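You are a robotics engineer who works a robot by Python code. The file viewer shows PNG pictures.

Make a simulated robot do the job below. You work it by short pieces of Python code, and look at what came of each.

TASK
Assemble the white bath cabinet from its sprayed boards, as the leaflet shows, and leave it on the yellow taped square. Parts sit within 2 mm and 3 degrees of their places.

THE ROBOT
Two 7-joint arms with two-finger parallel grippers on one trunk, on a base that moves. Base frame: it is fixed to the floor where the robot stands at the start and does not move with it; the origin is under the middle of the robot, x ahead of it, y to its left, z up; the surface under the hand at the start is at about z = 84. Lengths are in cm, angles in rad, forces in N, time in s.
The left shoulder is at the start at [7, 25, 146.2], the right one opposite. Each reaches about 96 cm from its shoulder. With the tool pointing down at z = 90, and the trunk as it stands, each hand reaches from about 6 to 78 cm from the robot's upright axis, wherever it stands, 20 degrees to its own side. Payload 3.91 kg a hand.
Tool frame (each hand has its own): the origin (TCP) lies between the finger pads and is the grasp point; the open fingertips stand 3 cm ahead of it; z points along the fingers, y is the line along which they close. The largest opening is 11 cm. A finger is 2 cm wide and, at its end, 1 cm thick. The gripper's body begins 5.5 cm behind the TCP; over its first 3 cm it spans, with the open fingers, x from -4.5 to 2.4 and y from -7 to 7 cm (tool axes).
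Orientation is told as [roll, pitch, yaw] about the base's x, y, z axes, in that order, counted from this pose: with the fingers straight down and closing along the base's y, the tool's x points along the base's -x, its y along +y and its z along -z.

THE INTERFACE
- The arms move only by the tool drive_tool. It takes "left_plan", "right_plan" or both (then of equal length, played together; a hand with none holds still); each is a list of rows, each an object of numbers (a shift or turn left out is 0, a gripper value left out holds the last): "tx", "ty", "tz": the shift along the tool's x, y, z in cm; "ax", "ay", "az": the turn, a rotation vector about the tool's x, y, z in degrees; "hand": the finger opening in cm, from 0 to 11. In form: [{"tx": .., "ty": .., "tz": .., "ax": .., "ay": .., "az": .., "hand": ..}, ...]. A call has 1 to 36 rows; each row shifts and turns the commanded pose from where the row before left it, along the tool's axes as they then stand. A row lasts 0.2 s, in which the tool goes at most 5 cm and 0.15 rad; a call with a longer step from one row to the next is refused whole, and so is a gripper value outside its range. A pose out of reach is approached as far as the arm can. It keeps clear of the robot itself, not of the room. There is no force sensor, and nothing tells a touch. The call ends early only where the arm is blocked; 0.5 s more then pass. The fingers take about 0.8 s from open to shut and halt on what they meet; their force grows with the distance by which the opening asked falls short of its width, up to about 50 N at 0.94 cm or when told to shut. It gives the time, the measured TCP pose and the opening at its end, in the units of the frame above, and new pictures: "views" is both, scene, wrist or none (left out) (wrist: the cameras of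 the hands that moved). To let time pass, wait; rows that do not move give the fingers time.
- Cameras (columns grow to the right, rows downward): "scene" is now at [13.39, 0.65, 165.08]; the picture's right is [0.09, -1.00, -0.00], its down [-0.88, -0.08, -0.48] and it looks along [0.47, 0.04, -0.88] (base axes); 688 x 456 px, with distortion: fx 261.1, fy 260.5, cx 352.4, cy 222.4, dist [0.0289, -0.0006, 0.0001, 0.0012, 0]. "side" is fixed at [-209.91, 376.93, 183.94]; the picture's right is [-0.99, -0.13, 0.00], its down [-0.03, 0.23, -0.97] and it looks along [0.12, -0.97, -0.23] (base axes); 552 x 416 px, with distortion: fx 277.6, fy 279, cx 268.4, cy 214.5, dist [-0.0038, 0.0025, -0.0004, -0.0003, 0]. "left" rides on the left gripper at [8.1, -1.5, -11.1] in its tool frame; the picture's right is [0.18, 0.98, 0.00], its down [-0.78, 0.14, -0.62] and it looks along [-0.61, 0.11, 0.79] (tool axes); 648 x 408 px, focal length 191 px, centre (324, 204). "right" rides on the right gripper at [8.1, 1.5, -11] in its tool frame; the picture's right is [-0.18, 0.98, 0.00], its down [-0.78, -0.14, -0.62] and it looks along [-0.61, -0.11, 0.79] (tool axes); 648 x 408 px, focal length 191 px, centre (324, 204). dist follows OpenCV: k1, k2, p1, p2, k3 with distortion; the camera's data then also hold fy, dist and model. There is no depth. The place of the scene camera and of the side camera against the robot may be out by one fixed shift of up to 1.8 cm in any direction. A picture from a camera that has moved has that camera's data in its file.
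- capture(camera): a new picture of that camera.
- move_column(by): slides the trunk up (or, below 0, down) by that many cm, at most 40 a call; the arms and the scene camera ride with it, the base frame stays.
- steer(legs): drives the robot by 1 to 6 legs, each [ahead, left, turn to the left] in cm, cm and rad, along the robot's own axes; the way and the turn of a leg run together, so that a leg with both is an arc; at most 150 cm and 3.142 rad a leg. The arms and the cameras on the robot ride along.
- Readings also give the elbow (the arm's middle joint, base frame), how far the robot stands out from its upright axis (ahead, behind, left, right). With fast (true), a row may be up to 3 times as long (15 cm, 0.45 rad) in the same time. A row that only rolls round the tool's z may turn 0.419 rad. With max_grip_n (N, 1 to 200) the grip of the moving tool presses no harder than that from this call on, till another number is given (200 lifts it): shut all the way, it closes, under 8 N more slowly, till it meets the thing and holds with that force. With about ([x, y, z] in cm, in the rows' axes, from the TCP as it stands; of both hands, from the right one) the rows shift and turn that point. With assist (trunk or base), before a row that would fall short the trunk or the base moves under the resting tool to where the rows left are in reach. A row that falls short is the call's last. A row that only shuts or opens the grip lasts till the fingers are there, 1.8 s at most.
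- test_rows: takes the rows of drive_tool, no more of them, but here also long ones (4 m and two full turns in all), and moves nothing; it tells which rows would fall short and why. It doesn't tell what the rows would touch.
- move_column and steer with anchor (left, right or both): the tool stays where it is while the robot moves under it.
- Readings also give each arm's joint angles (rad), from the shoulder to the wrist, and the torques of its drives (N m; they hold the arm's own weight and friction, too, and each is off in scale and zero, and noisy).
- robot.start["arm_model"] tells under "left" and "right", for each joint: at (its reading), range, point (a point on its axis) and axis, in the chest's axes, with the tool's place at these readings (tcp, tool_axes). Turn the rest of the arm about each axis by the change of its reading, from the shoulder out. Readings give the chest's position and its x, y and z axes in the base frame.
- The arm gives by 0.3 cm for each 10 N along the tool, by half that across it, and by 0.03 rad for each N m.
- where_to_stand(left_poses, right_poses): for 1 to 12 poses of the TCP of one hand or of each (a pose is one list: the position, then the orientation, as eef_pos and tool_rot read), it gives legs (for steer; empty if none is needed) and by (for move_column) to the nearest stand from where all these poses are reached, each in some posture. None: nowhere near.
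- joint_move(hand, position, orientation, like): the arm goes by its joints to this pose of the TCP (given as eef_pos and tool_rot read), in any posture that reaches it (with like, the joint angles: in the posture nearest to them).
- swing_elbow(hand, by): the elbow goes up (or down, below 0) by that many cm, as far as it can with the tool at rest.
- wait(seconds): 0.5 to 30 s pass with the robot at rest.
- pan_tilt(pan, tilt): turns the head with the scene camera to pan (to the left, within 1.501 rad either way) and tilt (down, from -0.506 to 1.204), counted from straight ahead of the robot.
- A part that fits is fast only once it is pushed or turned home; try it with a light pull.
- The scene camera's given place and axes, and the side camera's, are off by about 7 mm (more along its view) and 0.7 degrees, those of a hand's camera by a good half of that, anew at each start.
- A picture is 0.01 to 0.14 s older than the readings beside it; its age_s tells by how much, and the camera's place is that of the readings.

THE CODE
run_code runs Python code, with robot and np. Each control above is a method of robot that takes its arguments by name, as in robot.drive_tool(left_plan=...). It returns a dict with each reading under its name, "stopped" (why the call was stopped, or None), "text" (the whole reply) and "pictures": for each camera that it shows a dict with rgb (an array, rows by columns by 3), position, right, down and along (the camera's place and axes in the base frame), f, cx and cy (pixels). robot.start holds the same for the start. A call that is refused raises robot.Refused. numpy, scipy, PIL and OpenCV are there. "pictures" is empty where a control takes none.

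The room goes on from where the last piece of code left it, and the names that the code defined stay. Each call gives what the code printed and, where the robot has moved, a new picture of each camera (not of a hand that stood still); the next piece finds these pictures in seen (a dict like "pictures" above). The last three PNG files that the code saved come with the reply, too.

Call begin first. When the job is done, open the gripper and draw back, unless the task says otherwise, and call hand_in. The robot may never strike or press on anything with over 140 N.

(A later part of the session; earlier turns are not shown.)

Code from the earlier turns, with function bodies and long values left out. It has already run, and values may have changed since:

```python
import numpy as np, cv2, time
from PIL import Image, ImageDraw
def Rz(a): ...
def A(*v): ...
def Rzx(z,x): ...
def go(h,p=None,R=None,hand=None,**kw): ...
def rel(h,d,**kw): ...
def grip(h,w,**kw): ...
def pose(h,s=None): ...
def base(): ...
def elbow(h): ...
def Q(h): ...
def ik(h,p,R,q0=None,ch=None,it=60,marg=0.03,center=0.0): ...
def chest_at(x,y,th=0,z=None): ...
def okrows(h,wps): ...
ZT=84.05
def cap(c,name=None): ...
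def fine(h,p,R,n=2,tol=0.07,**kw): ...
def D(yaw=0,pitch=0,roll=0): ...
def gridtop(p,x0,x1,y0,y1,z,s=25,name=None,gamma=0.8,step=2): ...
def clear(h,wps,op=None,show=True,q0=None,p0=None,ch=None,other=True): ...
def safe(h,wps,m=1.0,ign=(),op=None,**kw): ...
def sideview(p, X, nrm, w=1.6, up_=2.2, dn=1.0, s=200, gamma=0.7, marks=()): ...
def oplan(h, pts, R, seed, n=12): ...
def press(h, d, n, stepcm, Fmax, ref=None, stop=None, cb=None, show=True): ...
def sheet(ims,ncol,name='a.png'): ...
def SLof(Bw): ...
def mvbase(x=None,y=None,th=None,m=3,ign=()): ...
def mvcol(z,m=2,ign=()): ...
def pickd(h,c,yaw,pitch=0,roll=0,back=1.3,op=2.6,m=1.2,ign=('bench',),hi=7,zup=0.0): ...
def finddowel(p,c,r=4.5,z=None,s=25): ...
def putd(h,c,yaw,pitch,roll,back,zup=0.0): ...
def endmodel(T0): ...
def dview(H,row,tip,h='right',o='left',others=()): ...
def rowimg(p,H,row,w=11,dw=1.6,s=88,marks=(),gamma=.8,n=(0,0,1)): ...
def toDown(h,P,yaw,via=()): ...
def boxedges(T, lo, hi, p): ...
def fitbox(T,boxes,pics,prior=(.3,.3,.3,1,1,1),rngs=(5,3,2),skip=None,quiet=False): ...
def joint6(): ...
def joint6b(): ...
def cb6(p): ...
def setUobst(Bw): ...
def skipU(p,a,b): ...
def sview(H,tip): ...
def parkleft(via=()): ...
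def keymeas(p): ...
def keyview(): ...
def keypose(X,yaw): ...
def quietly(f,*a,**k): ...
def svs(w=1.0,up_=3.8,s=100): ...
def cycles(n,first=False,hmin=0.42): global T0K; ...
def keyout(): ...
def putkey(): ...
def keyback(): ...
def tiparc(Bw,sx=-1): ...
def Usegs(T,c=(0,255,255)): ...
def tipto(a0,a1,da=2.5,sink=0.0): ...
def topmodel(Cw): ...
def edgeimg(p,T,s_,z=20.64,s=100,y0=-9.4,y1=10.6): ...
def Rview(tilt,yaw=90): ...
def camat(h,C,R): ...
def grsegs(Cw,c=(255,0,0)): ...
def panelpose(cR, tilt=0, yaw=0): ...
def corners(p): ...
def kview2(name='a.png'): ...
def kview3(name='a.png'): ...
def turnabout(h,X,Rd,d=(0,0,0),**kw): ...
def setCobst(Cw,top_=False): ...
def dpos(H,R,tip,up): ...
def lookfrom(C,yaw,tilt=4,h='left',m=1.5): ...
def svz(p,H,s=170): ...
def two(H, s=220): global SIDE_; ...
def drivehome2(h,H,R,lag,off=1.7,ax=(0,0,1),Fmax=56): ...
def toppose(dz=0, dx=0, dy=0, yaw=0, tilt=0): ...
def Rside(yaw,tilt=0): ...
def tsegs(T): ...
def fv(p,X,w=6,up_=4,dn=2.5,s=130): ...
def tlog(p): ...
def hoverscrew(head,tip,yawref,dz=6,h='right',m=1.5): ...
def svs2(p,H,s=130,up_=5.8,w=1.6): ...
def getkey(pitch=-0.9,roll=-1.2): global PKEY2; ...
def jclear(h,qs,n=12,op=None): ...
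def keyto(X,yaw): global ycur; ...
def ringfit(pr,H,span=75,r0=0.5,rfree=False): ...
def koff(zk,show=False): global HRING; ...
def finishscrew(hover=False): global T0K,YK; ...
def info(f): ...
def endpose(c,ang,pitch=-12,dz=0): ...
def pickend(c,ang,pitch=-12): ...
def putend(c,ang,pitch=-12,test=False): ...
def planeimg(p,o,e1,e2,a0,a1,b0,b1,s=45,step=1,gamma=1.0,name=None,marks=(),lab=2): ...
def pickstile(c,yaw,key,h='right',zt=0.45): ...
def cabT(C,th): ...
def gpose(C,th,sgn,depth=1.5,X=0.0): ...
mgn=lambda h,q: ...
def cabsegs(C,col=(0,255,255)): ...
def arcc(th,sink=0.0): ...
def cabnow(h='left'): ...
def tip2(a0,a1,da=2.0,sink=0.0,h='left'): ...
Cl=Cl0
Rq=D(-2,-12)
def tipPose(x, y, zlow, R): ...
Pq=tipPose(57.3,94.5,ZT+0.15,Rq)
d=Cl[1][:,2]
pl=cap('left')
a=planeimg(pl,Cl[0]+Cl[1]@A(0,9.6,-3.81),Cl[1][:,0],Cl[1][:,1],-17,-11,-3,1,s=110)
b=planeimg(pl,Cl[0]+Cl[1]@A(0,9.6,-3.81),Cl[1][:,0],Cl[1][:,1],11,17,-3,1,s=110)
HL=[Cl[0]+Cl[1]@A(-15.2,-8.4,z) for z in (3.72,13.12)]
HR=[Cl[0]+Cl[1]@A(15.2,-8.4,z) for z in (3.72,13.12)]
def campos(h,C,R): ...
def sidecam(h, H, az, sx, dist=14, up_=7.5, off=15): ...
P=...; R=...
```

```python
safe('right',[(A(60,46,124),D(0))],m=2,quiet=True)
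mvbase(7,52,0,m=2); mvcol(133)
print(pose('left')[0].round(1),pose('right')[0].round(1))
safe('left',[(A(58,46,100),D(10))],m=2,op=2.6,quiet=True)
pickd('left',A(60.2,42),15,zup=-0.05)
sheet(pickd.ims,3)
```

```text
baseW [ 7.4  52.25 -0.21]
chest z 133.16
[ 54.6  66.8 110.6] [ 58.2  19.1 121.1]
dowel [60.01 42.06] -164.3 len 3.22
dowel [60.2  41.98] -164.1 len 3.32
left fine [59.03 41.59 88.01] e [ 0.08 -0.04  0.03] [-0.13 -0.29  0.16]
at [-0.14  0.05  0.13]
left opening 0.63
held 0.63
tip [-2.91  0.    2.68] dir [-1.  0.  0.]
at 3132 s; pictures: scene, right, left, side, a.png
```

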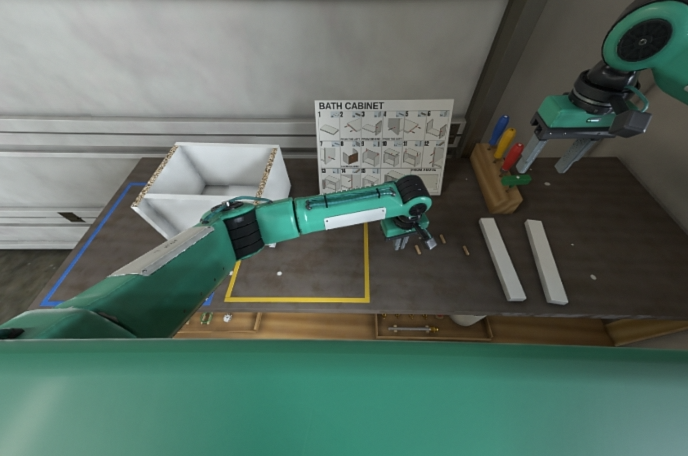

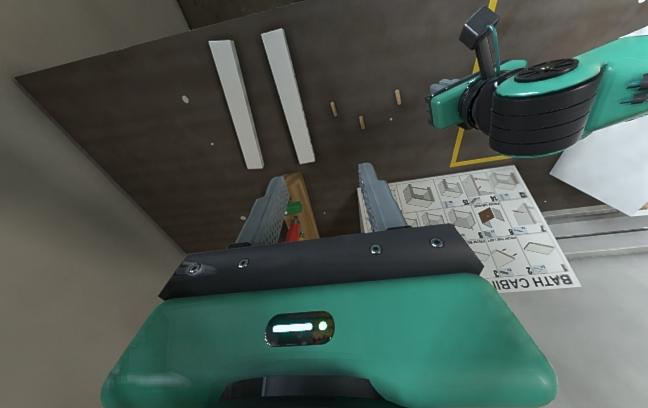

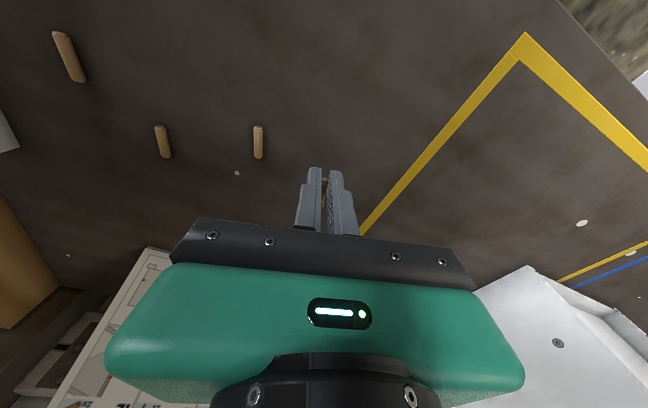

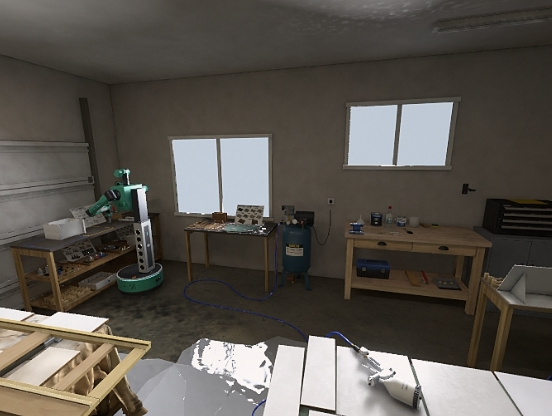

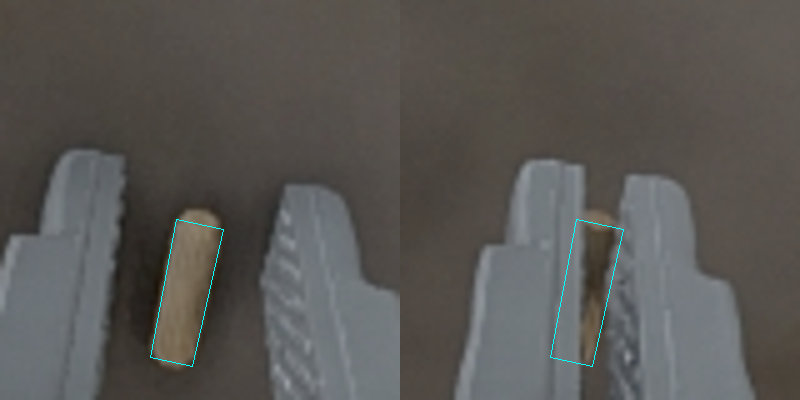

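```python
tipL=pickd.tip.copy()
safe('left',[(A(58,50,104),D(10)),(A(58,66,118),D(0))],m=2,quiet=True)
mvbase(8.5,96,0,m=2)
RLi=Rview(0,-80); seedL=[0.55,0.6,-0.6,1.4,-0.9,0.9,-1.4]
Ph=dpos(HL[1],RLi,tipL,6)
print(pose('left')[0].round(1),Q('left').round(2),Ph.round(1))
w=oplan('left',[A(68,114,120),Ph+A(0,2,4),Ph],RLi,seedL)
print(okrows('left',w)); clear('left',w)
```

```text
baseW [ 8.47 97.61 -0.26]
[ 58.9 110.6 117.8] [ 1.45  0.67 -1.31  2.02  1.56 -1.78  1.34] [ 78.4 111.7 111. ]
(True, 'every row is in reach')
clear {} ikerr 0.00 marg 0.27 q [ 0.62  0.33 -0.24  1.29 -1.23  1.27 -1.29]
at 3138 s; pictures: scene, right, left, side
```

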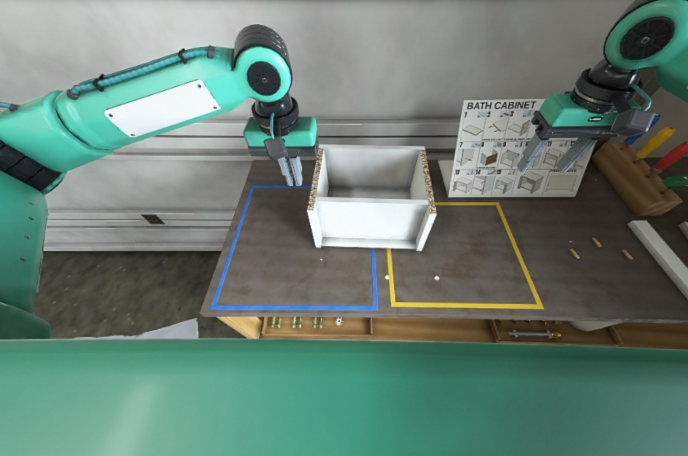

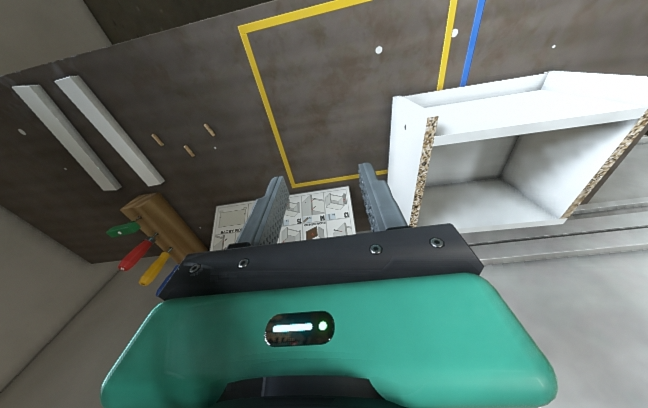

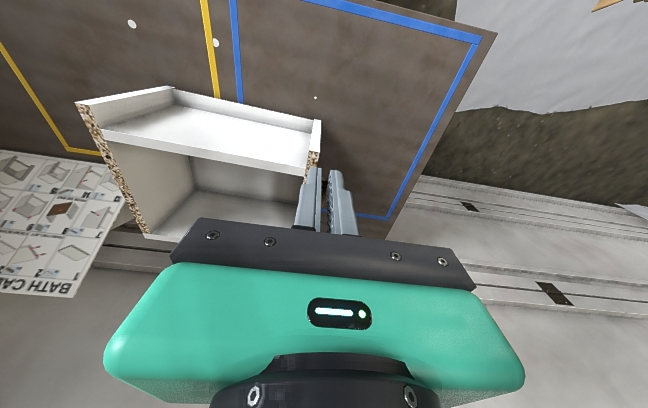

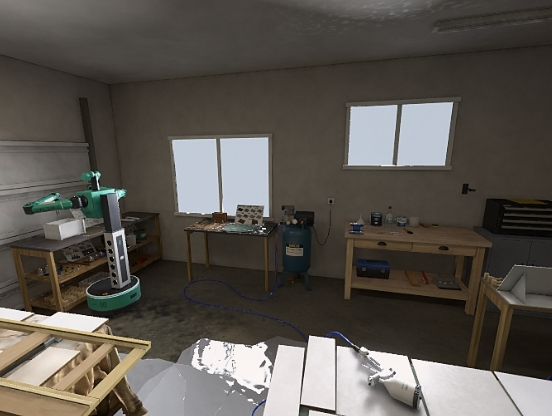

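```python
safe('left',w,m=2,quiet=True); print(Q('left').round(2),elbow('left'))
def sidecam(h,H,az,sx,dist=14,up_=8.0,off=15,tilt=15):
    u=Rz(az)@A(1,0,0); C=H-u*dist+A(0,0,up_)
    zf=Rz(az+sx*off)@A(1,0,0); x=Rz(sx*90)@zf
    z=zf*np.cos(np.radians(tilt))-A(0,0,1)*np.sin(np.radians(tilt))
    R=Rzx(z,x); return campos(h,C,R),R
VB=sidecam('right',HL[1],68,1); VA=sidecam('right',HL[1],0,1)
w=oplan('right',[A(62,80,120),VB[0]+A(-2,-4,6),VB[0]],VB[1],[0.9,0.1,-0.7,1.0,1.7,-1.2,0.3])
print(okrows('right',w)); clear('right',w,op=0)
mid=sidecam('right',HL[1],34,1)
print(okrows('right',w+[mid,VA])); clear('right',w+[mid,VA],op=0)
```

```text
[ 0.61  0.36 -0.26  1.32 -1.21  1.25 -1.28] [ 39.   135.23 102.97]
(True, 'every row is in reach')
clear {'B': 2.6, 'SL': 2.0, 'SR': 2.4, 'TOP': -0.4, 'arm': 3.1} ikerr 0.00 marg 0.22 q [ 0.96  0.13 -0.88  0.94  1.96 -0.92  0.25]
(True, 'every row is in reach')
clear {'B': 0.8, 'SL': 2.0, 'SR': 1.2, 'TOP': -0.4, 'arm': 3.1} ikerr 0.00 marg 0.22 q [ 0.37 -0.15 -0.58  1.62 -0.42 -0.79  2.05]
at 3145 s; pictures: scene, left, side
```

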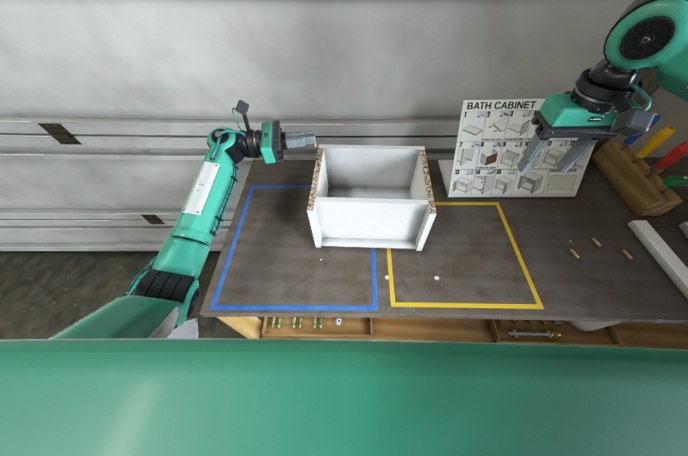

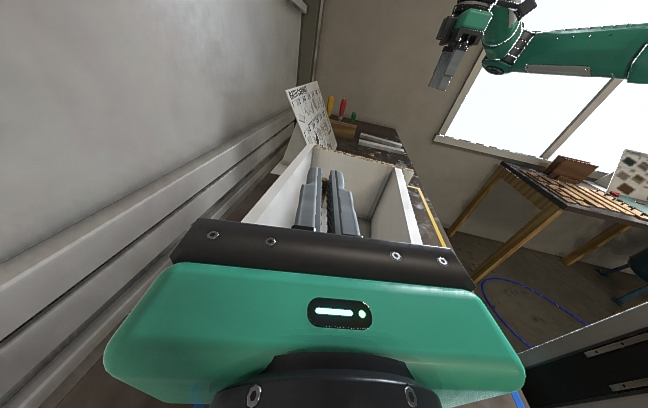

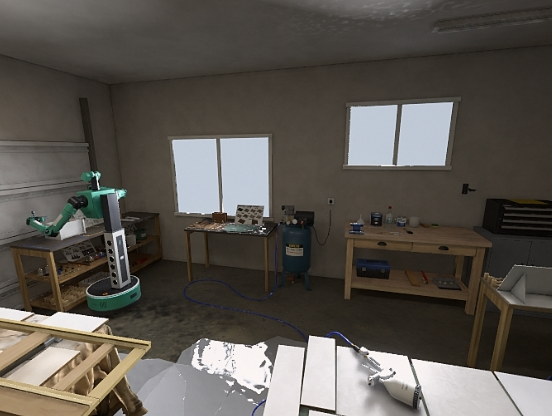

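```python
def vpose(H,az,h='right',sx=1,**kw):
    k=dict(dist=16.5,up_=10.5,off=15,tilt=6); k.update(kw)
    return sidecam(h,H,az,sx,**k)
VB=vpose(HL[1],68); VA=vpose(HL[1],0); mid=vpose(HL[1],34)
w=oplan('right',[A(62,80,122),VB[0]+A(-2,-4,6),VB[0]],VB[1],[0.9,0.1,-0.7,1.0,1.7,-1.2,0.3])
print(okrows('right',w)); clear('right',w,op=0)
print(okrows('right',w+[mid,VA])); clear('right',w+[mid,VA],op=0)
```

```text
(True, 'every row is in reach')
clear {'B': 3.3, 'SR': 2.8, 'TOP': 2.8, 'arm': 2.6} ikerr 0.00 marg 0.22 q [ 0.92  0.18 -0.81  1.04  2.07 -0.92  0.21]
(True, 'every row is in reach')
clear {'B': 2.8, 'SL': 4.7, 'SR': 1.9, 'TOP': 2.8, 'arm': 2.6} ikerr 0.00 marg 0.06 q [ 0.22 -0.34 -0.42  1.71 -0.44 -0.59  1.75]
at 3145 s; pictures: scene, side
```

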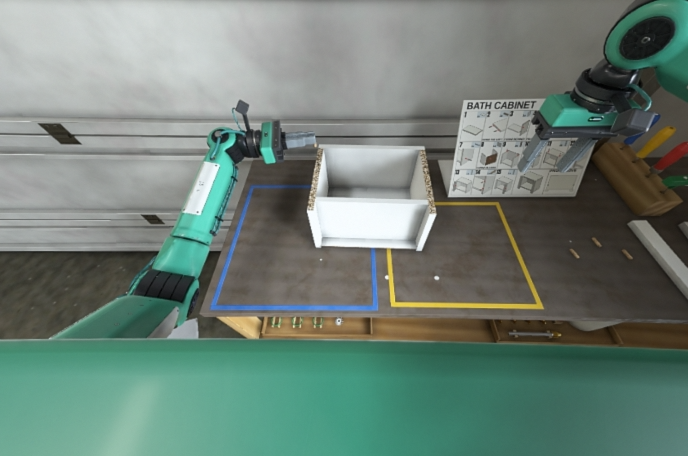

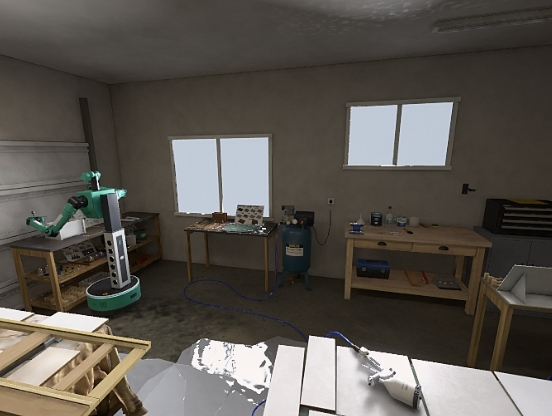

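```python
grip('right',0,max_grip_n=30)
safe('left',[(dpos(HL[1],RLi,tipL,0.8),RLi)],m=0.3,step=1.5,quiet=True); fine('left',dpos(HL[1],RLi,tipL,0.6),RLi)
w=oplan('right',[A(62,80,122),VB[0]+A(-2,-4,6)],VB[1],[0.9,0.1,-0.7,1.0,1.7,-1.2,0.3])
safe('right',w,m=2,op=0,quiet=True); print(Q('right').round(2),elbow('right'))
clear('right',[VB],op=0)
safe('right',[VB],m=2,op=0,quiet=True); print(Q('right').round(2),elbow('right'))
pB=cap('right'); Image.fromarray(np.asarray(svz(pB,HL[1]))).save('a.png')
```

```text
right opening 0.03
left fine [ 78.42 111.7  105.52] e [ 0.07  0.03 -0.04] [ 0.09  0.13 -0.46]
[ 0.93  0.33 -0.82  1.28  2.06 -0.89  0.39] [ 46.68  60.56 110.73]
clear {'B': 3.3, 'SR': 2.8, 'TOP': 2.8, 'arm': 3.3} ikerr 0.00 marg 0.58 q [ 0.91  0.18 -0.82  1.05  2.07 -0.91  0.21]
[ 0.91  0.19 -0.83  1.08  2.07 -0.9   0.23] [ 47.32  65.87 109.59]
u axis [ 0.93 -0.37  0.  ]
at 3156 s; pictures: scene, right, left, side, a.png
```

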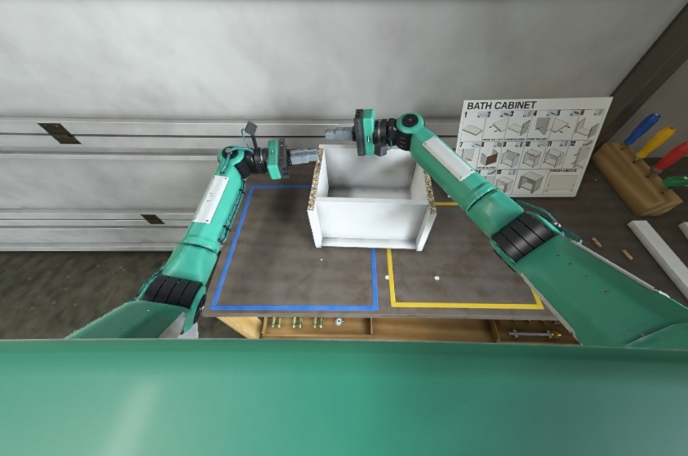

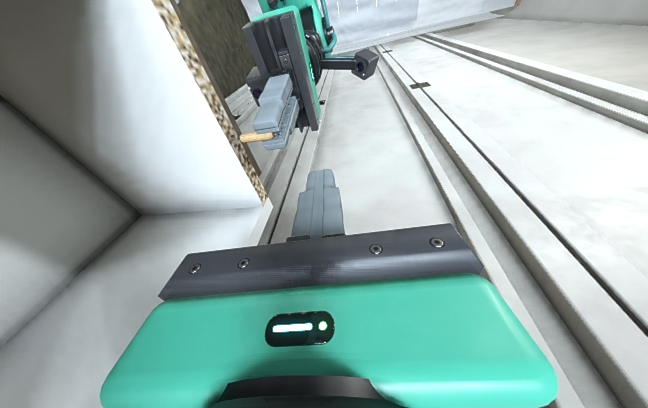

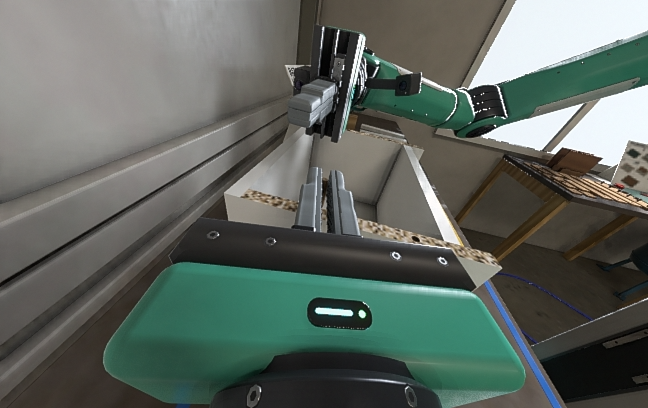

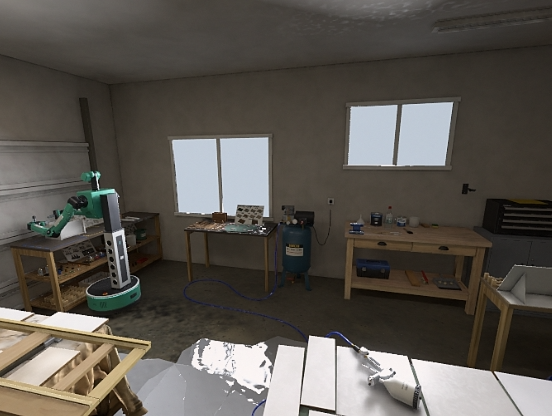

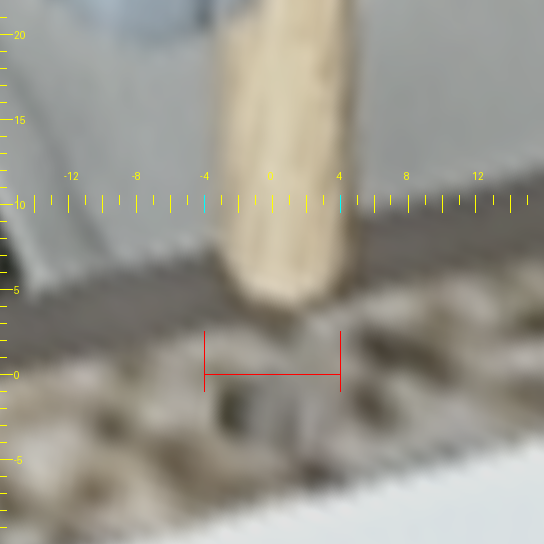

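```python
clear('right',[mid],op=0)
safe('right',[mid],m=1.5,op=0,quiet=True); pM=cap('right')
VA=vpose(HL[1],5,up_=11.5)
clear('right',[VA],op=0)
safe('right',[VA],m=1.5,op=0,quiet=True); pA=cap('right'); print(Q('right').round(2),elbow('right'))
def edgeplan(p,H,C=None,w=2.2,s=100):
    C=C or Cl
    return planeimg(p,H,C[1][:,0],-C[1][:,2],-w,w,-w,w,s=s,step=0.4,lab=0.8,gamma=0.8)
sheet([np.asarray(svz(p,HL[1],s=137)) for p in (pB,pM,pA)]+[edgeplan(p,HL[1]) for p in (pB,pM,pA)],3)
```

```text
clear {'B': 2.9, 'SR': 1.9, 'TOP': 3.3, 'arm': 3.3} ikerr 0.00 marg 0.64 q [ 0.68  0.28 -0.85  1.58  0.73 -0.37  1.54]
clear {'B': 3.8, 'SR': 3.2, 'arm': 4.1} ikerr 0.00 marg 0.14 q [ 0.27 -0.26 -0.44  1.74 -0.26 -0.62  1.68]
[ 0.33 -0.14 -0.56  1.75 -0.34 -0.68  1.92] [30.13 78.7  96.37]
u axis [ 0.93 -0.37  0.  ]
u axis [ 0.57 -0.82  0.  ]
u axis [ 0.09 -1.    0.  ]
at 3161 s; pictures: scene, right, left, side, a.png
```

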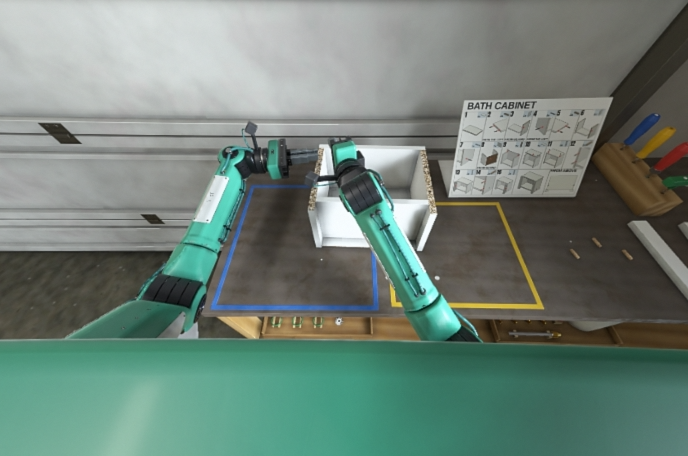

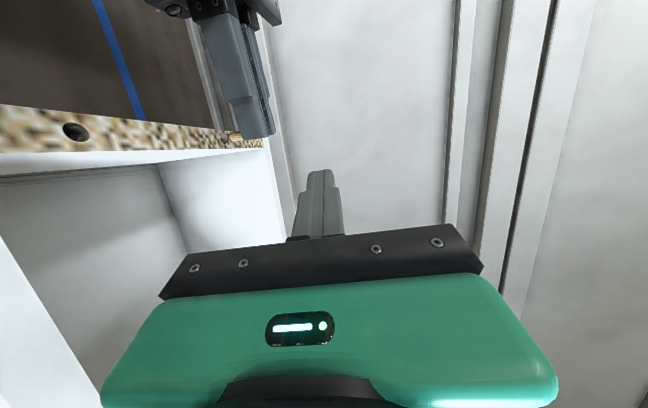

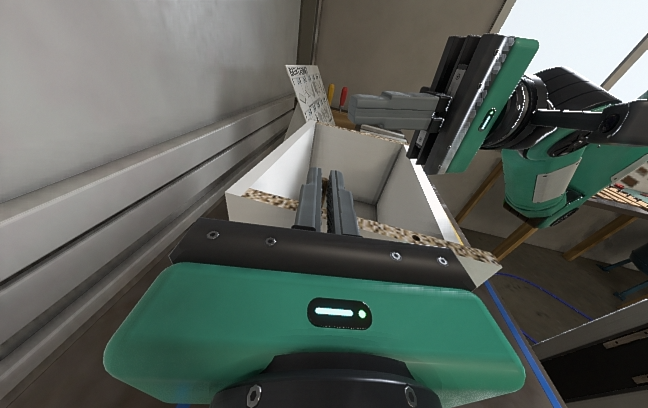

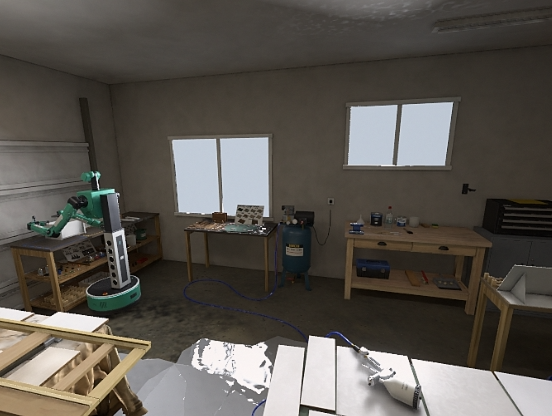

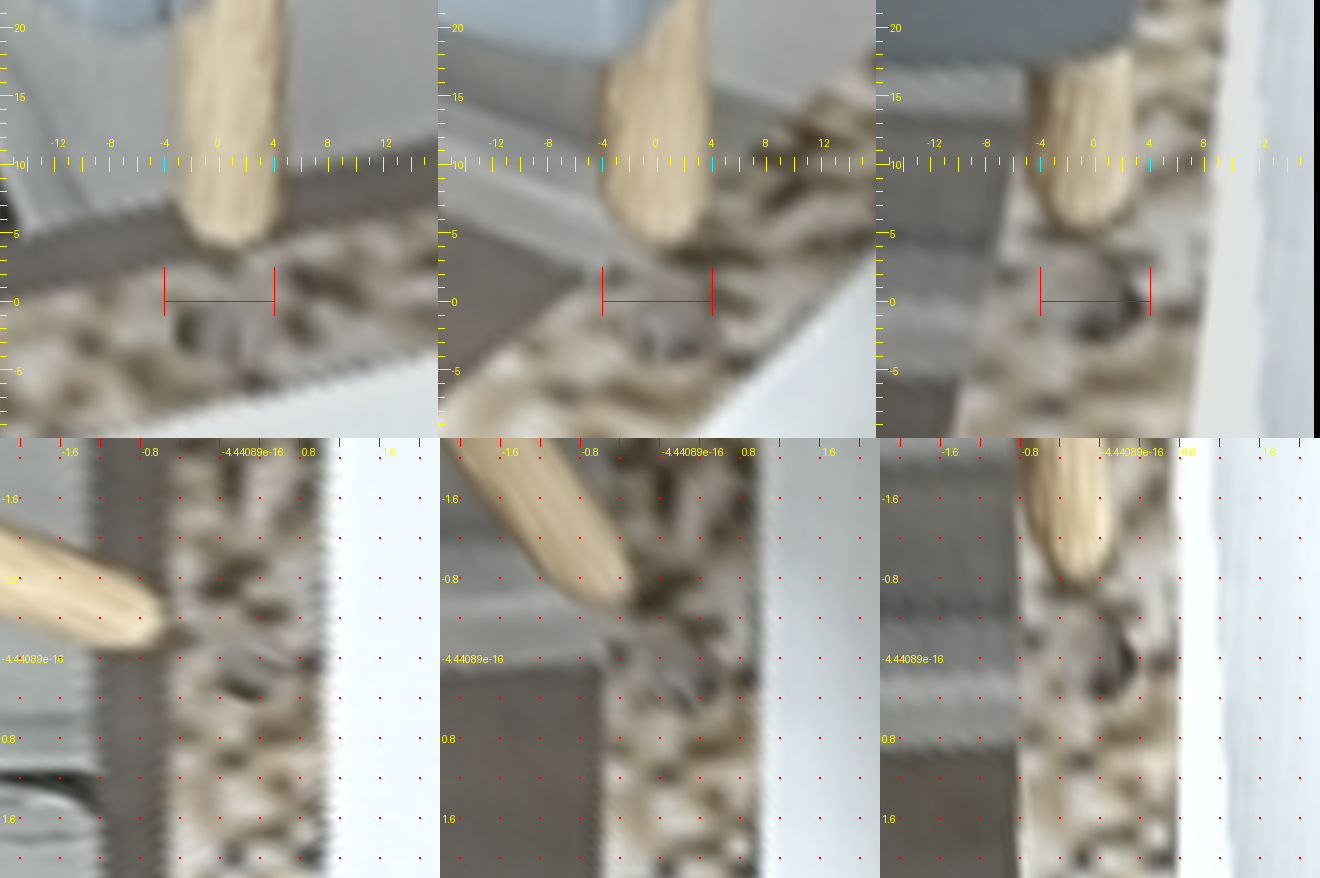

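```python
rel('left',(-0.03,-0.05,0),quiet=True)
p0=cap('left')['tcp'][0]
log=press('left',(0,0,-1),12,0.25,19,stop=2.05)
p1=cap('left')['tcp'][0]; print((p1-p0).round(2))
pA=cap('right'); Image.fromarray(np.asarray(svz(pA,HL[1]))).save('a.png')
```

```text
press (travel,lag,N) [(0.15, 0.1, -1), (0.37, 0.13, 0), (0.66, 0.09, -1), (0.95, 0.05, -1), (1.04, 0.21, 4), (1.16, 0.34, 7), (1.2, 0.55, 11), (1.44, 0.56, 14), (1.55, 0.7, 17), (1.59, 0.91, 18), (1.81, 0.94, 22)]
[ 0.11  0.08 -1.81]
u axis [ 0.09 -1.    0.  ]
at 3169 s; pictures: scene, left, side, a.png
```

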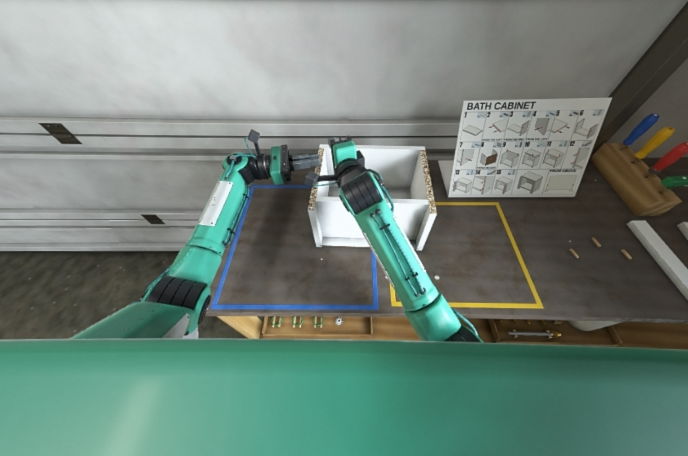

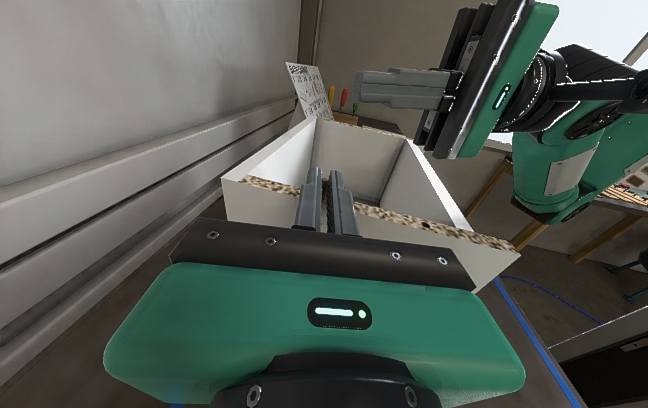

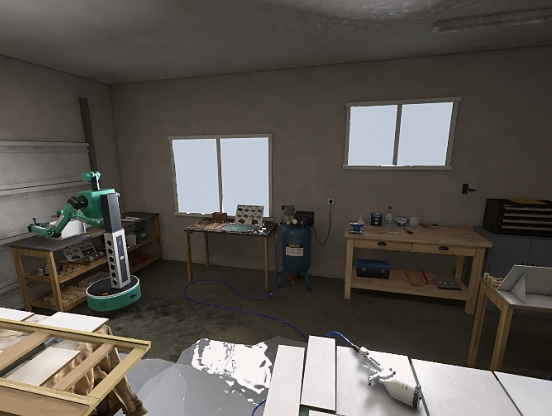

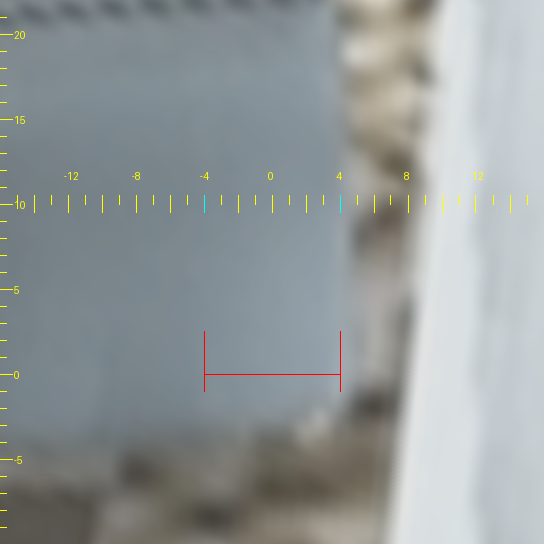

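```python
rel('right',(-3,-3,2),quiet=True)
drivehome2('left',HL[1],RLi,log[-1][1])
pA=cap('right'); Image.fromarray(np.asarray(svz(pA,HL[1]))).save('a.png')
```

```text
left opening 2.39
left opening 0.0
clear {'SL': 0.7} ikerr 0.00 marg 0.70 q [ 0.58  0.3  -0.28  1.15 -1.2   1.27 -1.47]
left fine [ 78.46 110.77 105.33] e [-0.07  0.07 -0.02] [-0.21  0.   -0.46]
press (travel,lag,N) [(0.45, -0.05, 1), (0.45, 0.35, 10), (0.52, 0.68, 19), (0.6, 1.0, 25), (0.71, 1.29, 29), (0.96, 1.44, 33), (1.17, 1.63, 38), (1.42, 1.78, 42), (1.41, 2.19, 48), (1.39, 2.61, 55), (1.44, 2.96, 63)]
finger over face 0.93
u axis [ 0.23 -0.97  0.  ]
at 3185 s; pictures: scene, right, left, side, a.png
```

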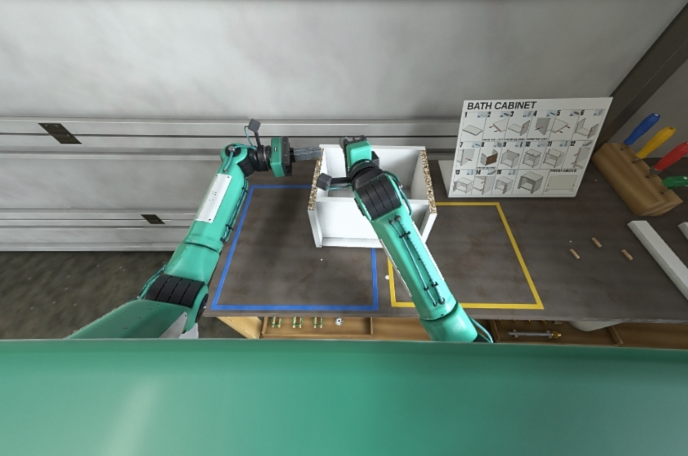

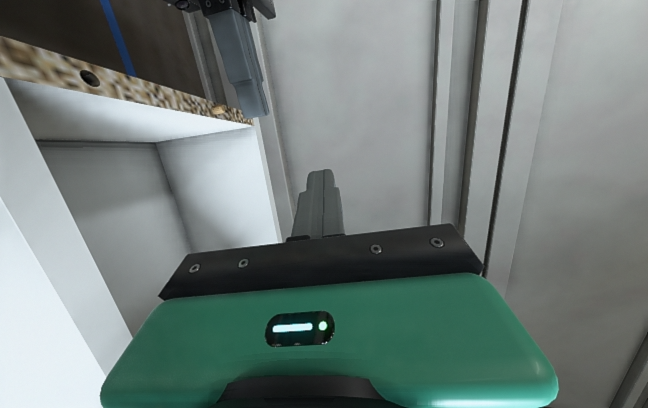

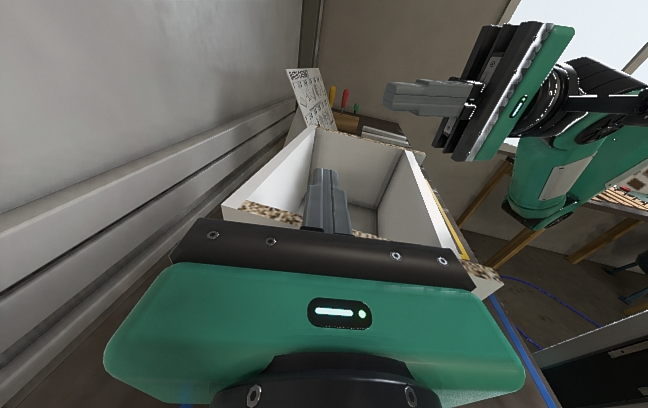

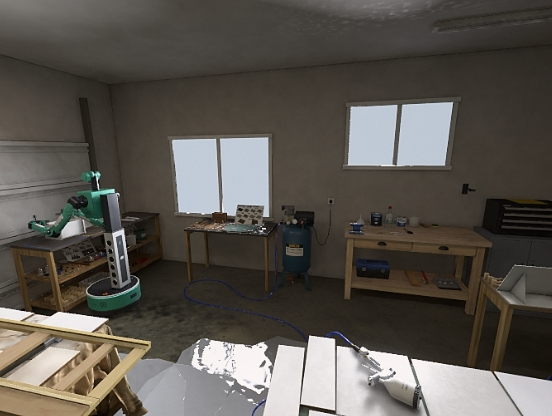

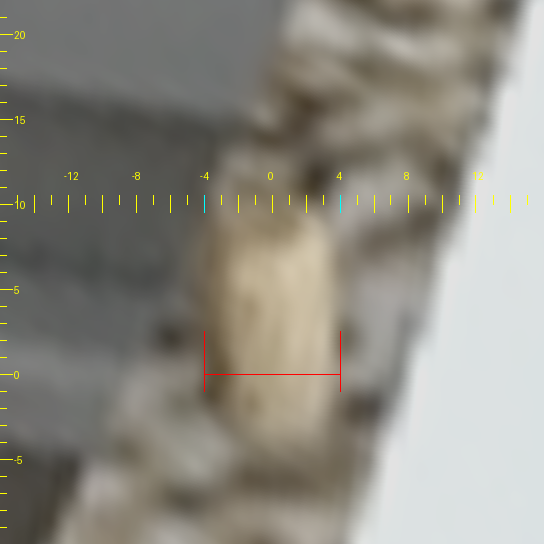

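```python
def rightaway(R=None):
    b=base(); P=pose('right')[0]
    R=vpose(HL[1],55)[1] if R is None else R
    safe('right',[(P+A(-3,-6,7),pose('right')[1]),(A(b[0]+55,b[1]-26,125),R)],m=1.5,op=0,quiet=True)
def leftdown():
    b=base(); P,R=pose('left')
    safe('left',[(P+A(0,2,7),R)],m=0.5,quiet=True)
    w=oplan('left',[A(68,114,120),A(b[0]+52,b[1]+13,118)],D(0),[1.45,0.67,-1.31,2.02,1.56,-1.78,1.34])
    safe('left',w,m=2,quiet=True)
rightaway(); print(Q('right').round(2))
leftdown(); print(Q('left').round(2))
grip('left',2.6,max_grip_n=200)
mvbase(7,50,0,m=2)
print(pose('left')[0].round(1),pose('right')[0].round(1))
safe('left',[(A(58,40,100),D(10))],m=2,op=2.6,quiet=True)
pickd('left',A(60.1,35.2),15,zup=-0.05)
sheet(pickd.ims,3)
```

```text
[ 0.38  0.9  -0.13  2.    2.07 -0.95  0.74]
[ 1.75  0.68 -1.69  1.97  1.7  -1.52  1.28]
left opening 2.63
baseW [ 6.84 51.   -0.15]
[ 58.9  64.9 118. ] [ 62.   25.9 125.2]
dowel [60.06 35.11] -165.7 len 3.22
dowel [60.14 35.11] -165.5 len 3.23
left fine [58.81 34.64 88.01] e [-0.07 -0.15  0.03] [-0.01 -0.21  0.29]
at [-0.08 -0.12  0.01]
left opening 0.63
held 0.63
tip [-2.9   0.    2.55] dir [-1.  0.  0.]
at 3211 s; pictures: scene, right, left, side, a.png
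```

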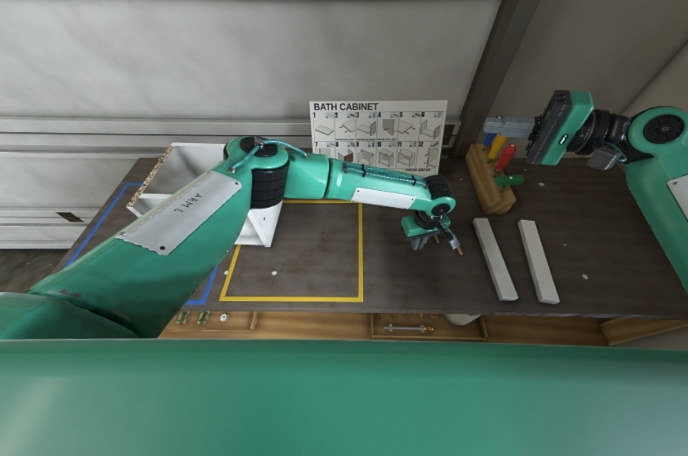

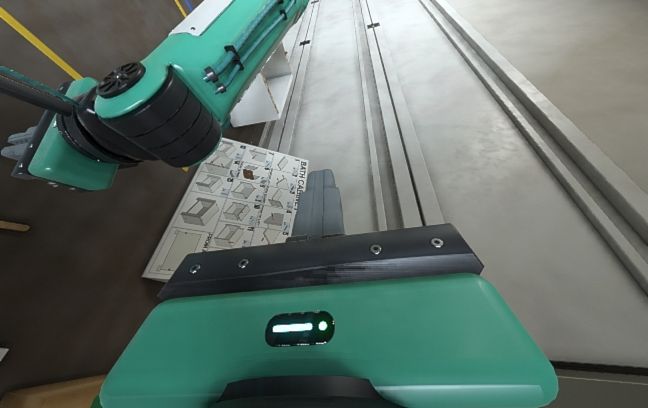

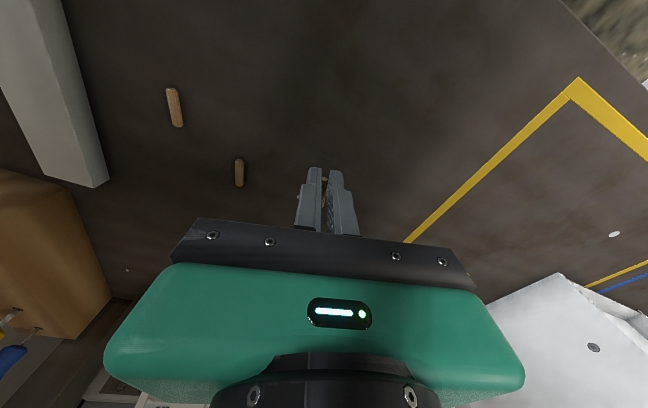

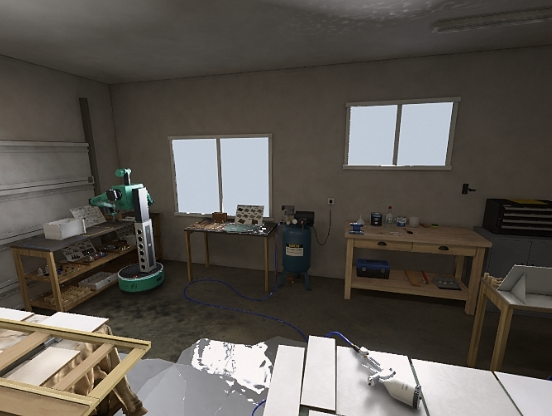

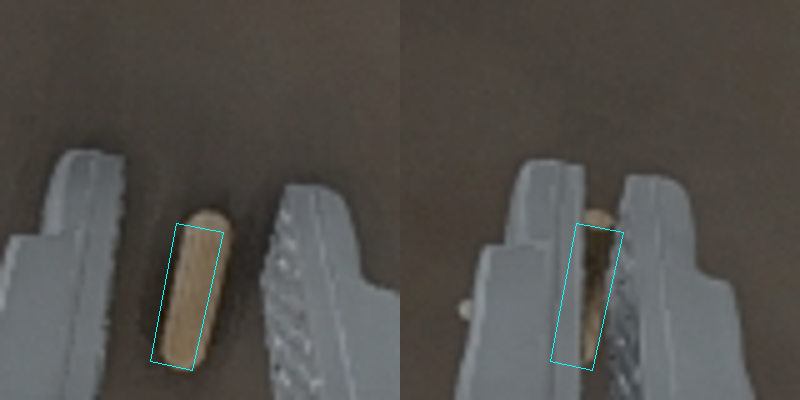

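```python
tipL=pickd.tip.copy()
safe('left',[(A(58,46,104),D(10)),(A(58,63,118),D(0))],m=2,quiet=True)
mvbase(8.5,96,0,m=2)
H=HL[0]
Ph=dpos(H,RLi,tipL,6)
w=oplan('left',[A(66,114,120),Ph+A(0,2,4),Ph],RLi,[0.5,0.6,-0.5,1.6,-1.1,1.0,-1.3])
safe('left',w,m=2,quiet=True); print(Q('left').round(2))
safe('left',[(dpos(H,RLi,tipL,0.9),RLi)],m=0.3,step=1.5,quiet=True); fine('left',dpos(H,RLi,tipL,0.55),RLi)
VB=vpose(H,72); mid=vpose(H,40,up_=11); VA=vpose(H,5,up_=11.5)
w=[(VB[0]+A(-2,-4,6),VB[1]),VB]
print(okrows('right',w)); clear('right',w,op=0)
print(okrows('right',w+[mid,VA])); clear('right',w+[mid,VA],op=0)
```

```text
baseW [ 8.17 95.47  0.82]
[ 0.4   0.49 -0.27  1.64 -1.13  1.15 -1.23]
left fine [ 68.92 111.85 105.45] e [-0.06 -0.   -0.04] [ 0.07 -0.27  0.26]
(True, 'every row is in reach')
clear {'B': 1.8, 'SR': 1.0, 'arm': 3.4} ikerr 0.00 marg 0.55 q [ 0.7   0.2  -0.68  1.38  1.81 -0.94  0.4 ]
(True, 'every row is in reach')
clear {'B': 1.8, 'SR': 1.0, 'arm': 3.4} ikerr 0.00 marg 0.04 q [ 0.   -0.36 -0.5   1.94 -0.36 -0.62  1.57]
at 3227 s; pictures: scene, right, left, side
```

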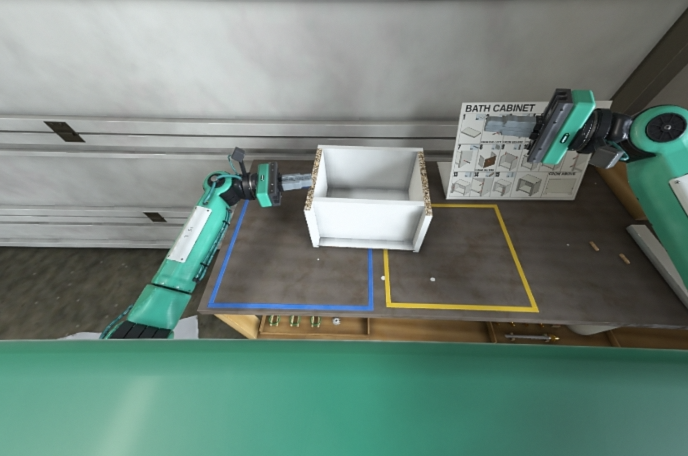

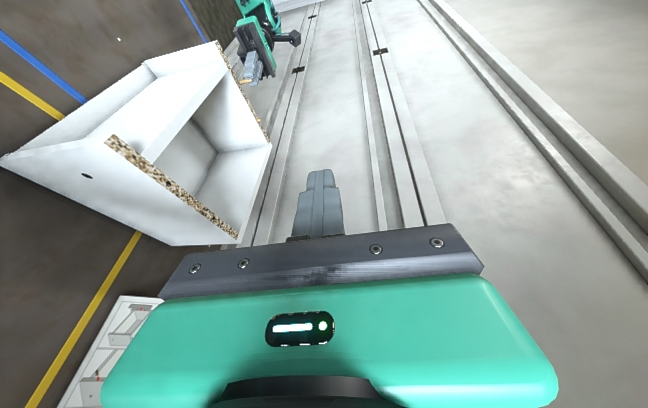

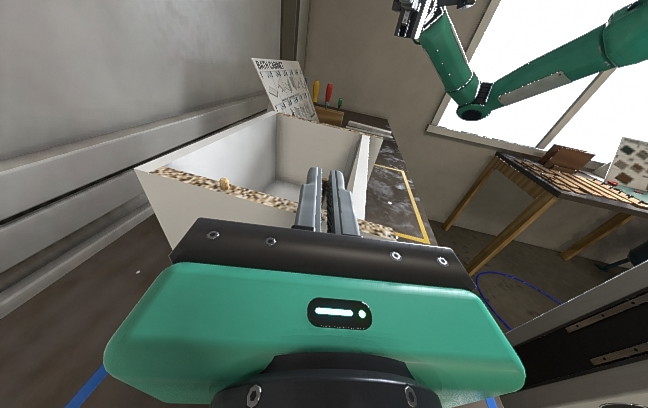

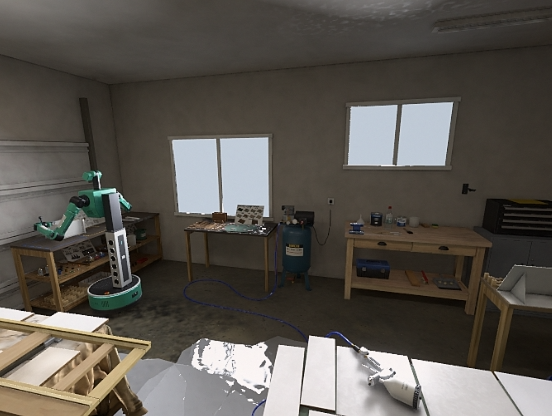

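```python
VB=vpose(H,72,up_=12,tilt=11); mid=vpose(H,40,up_=12,tilt=11); VA=vpose(H,8,up_=12,tilt=11)
safe('right',[(VB[0]+A(-2,-4,6),VB[1])],m=2,op=0,quiet=True)
ps=[]
for V in (VB,mid,VA):
    safe('right',[V],m=1.8,op=0,quiet=True); ps.append(cap('right'))
sheet([np.asarray(svz(p,H,s=137)) for p in ps]+[edgeplan(p,H) for p in ps],3)
```

```text
u axis [ 0.95 -0.3   0.  ]
u axis [ 0.65 -0.76  0.  ]
u axis [ 0.14 -0.99  0.  ]
at 3234 s; pictures: scene, right, left, side, a.png
```

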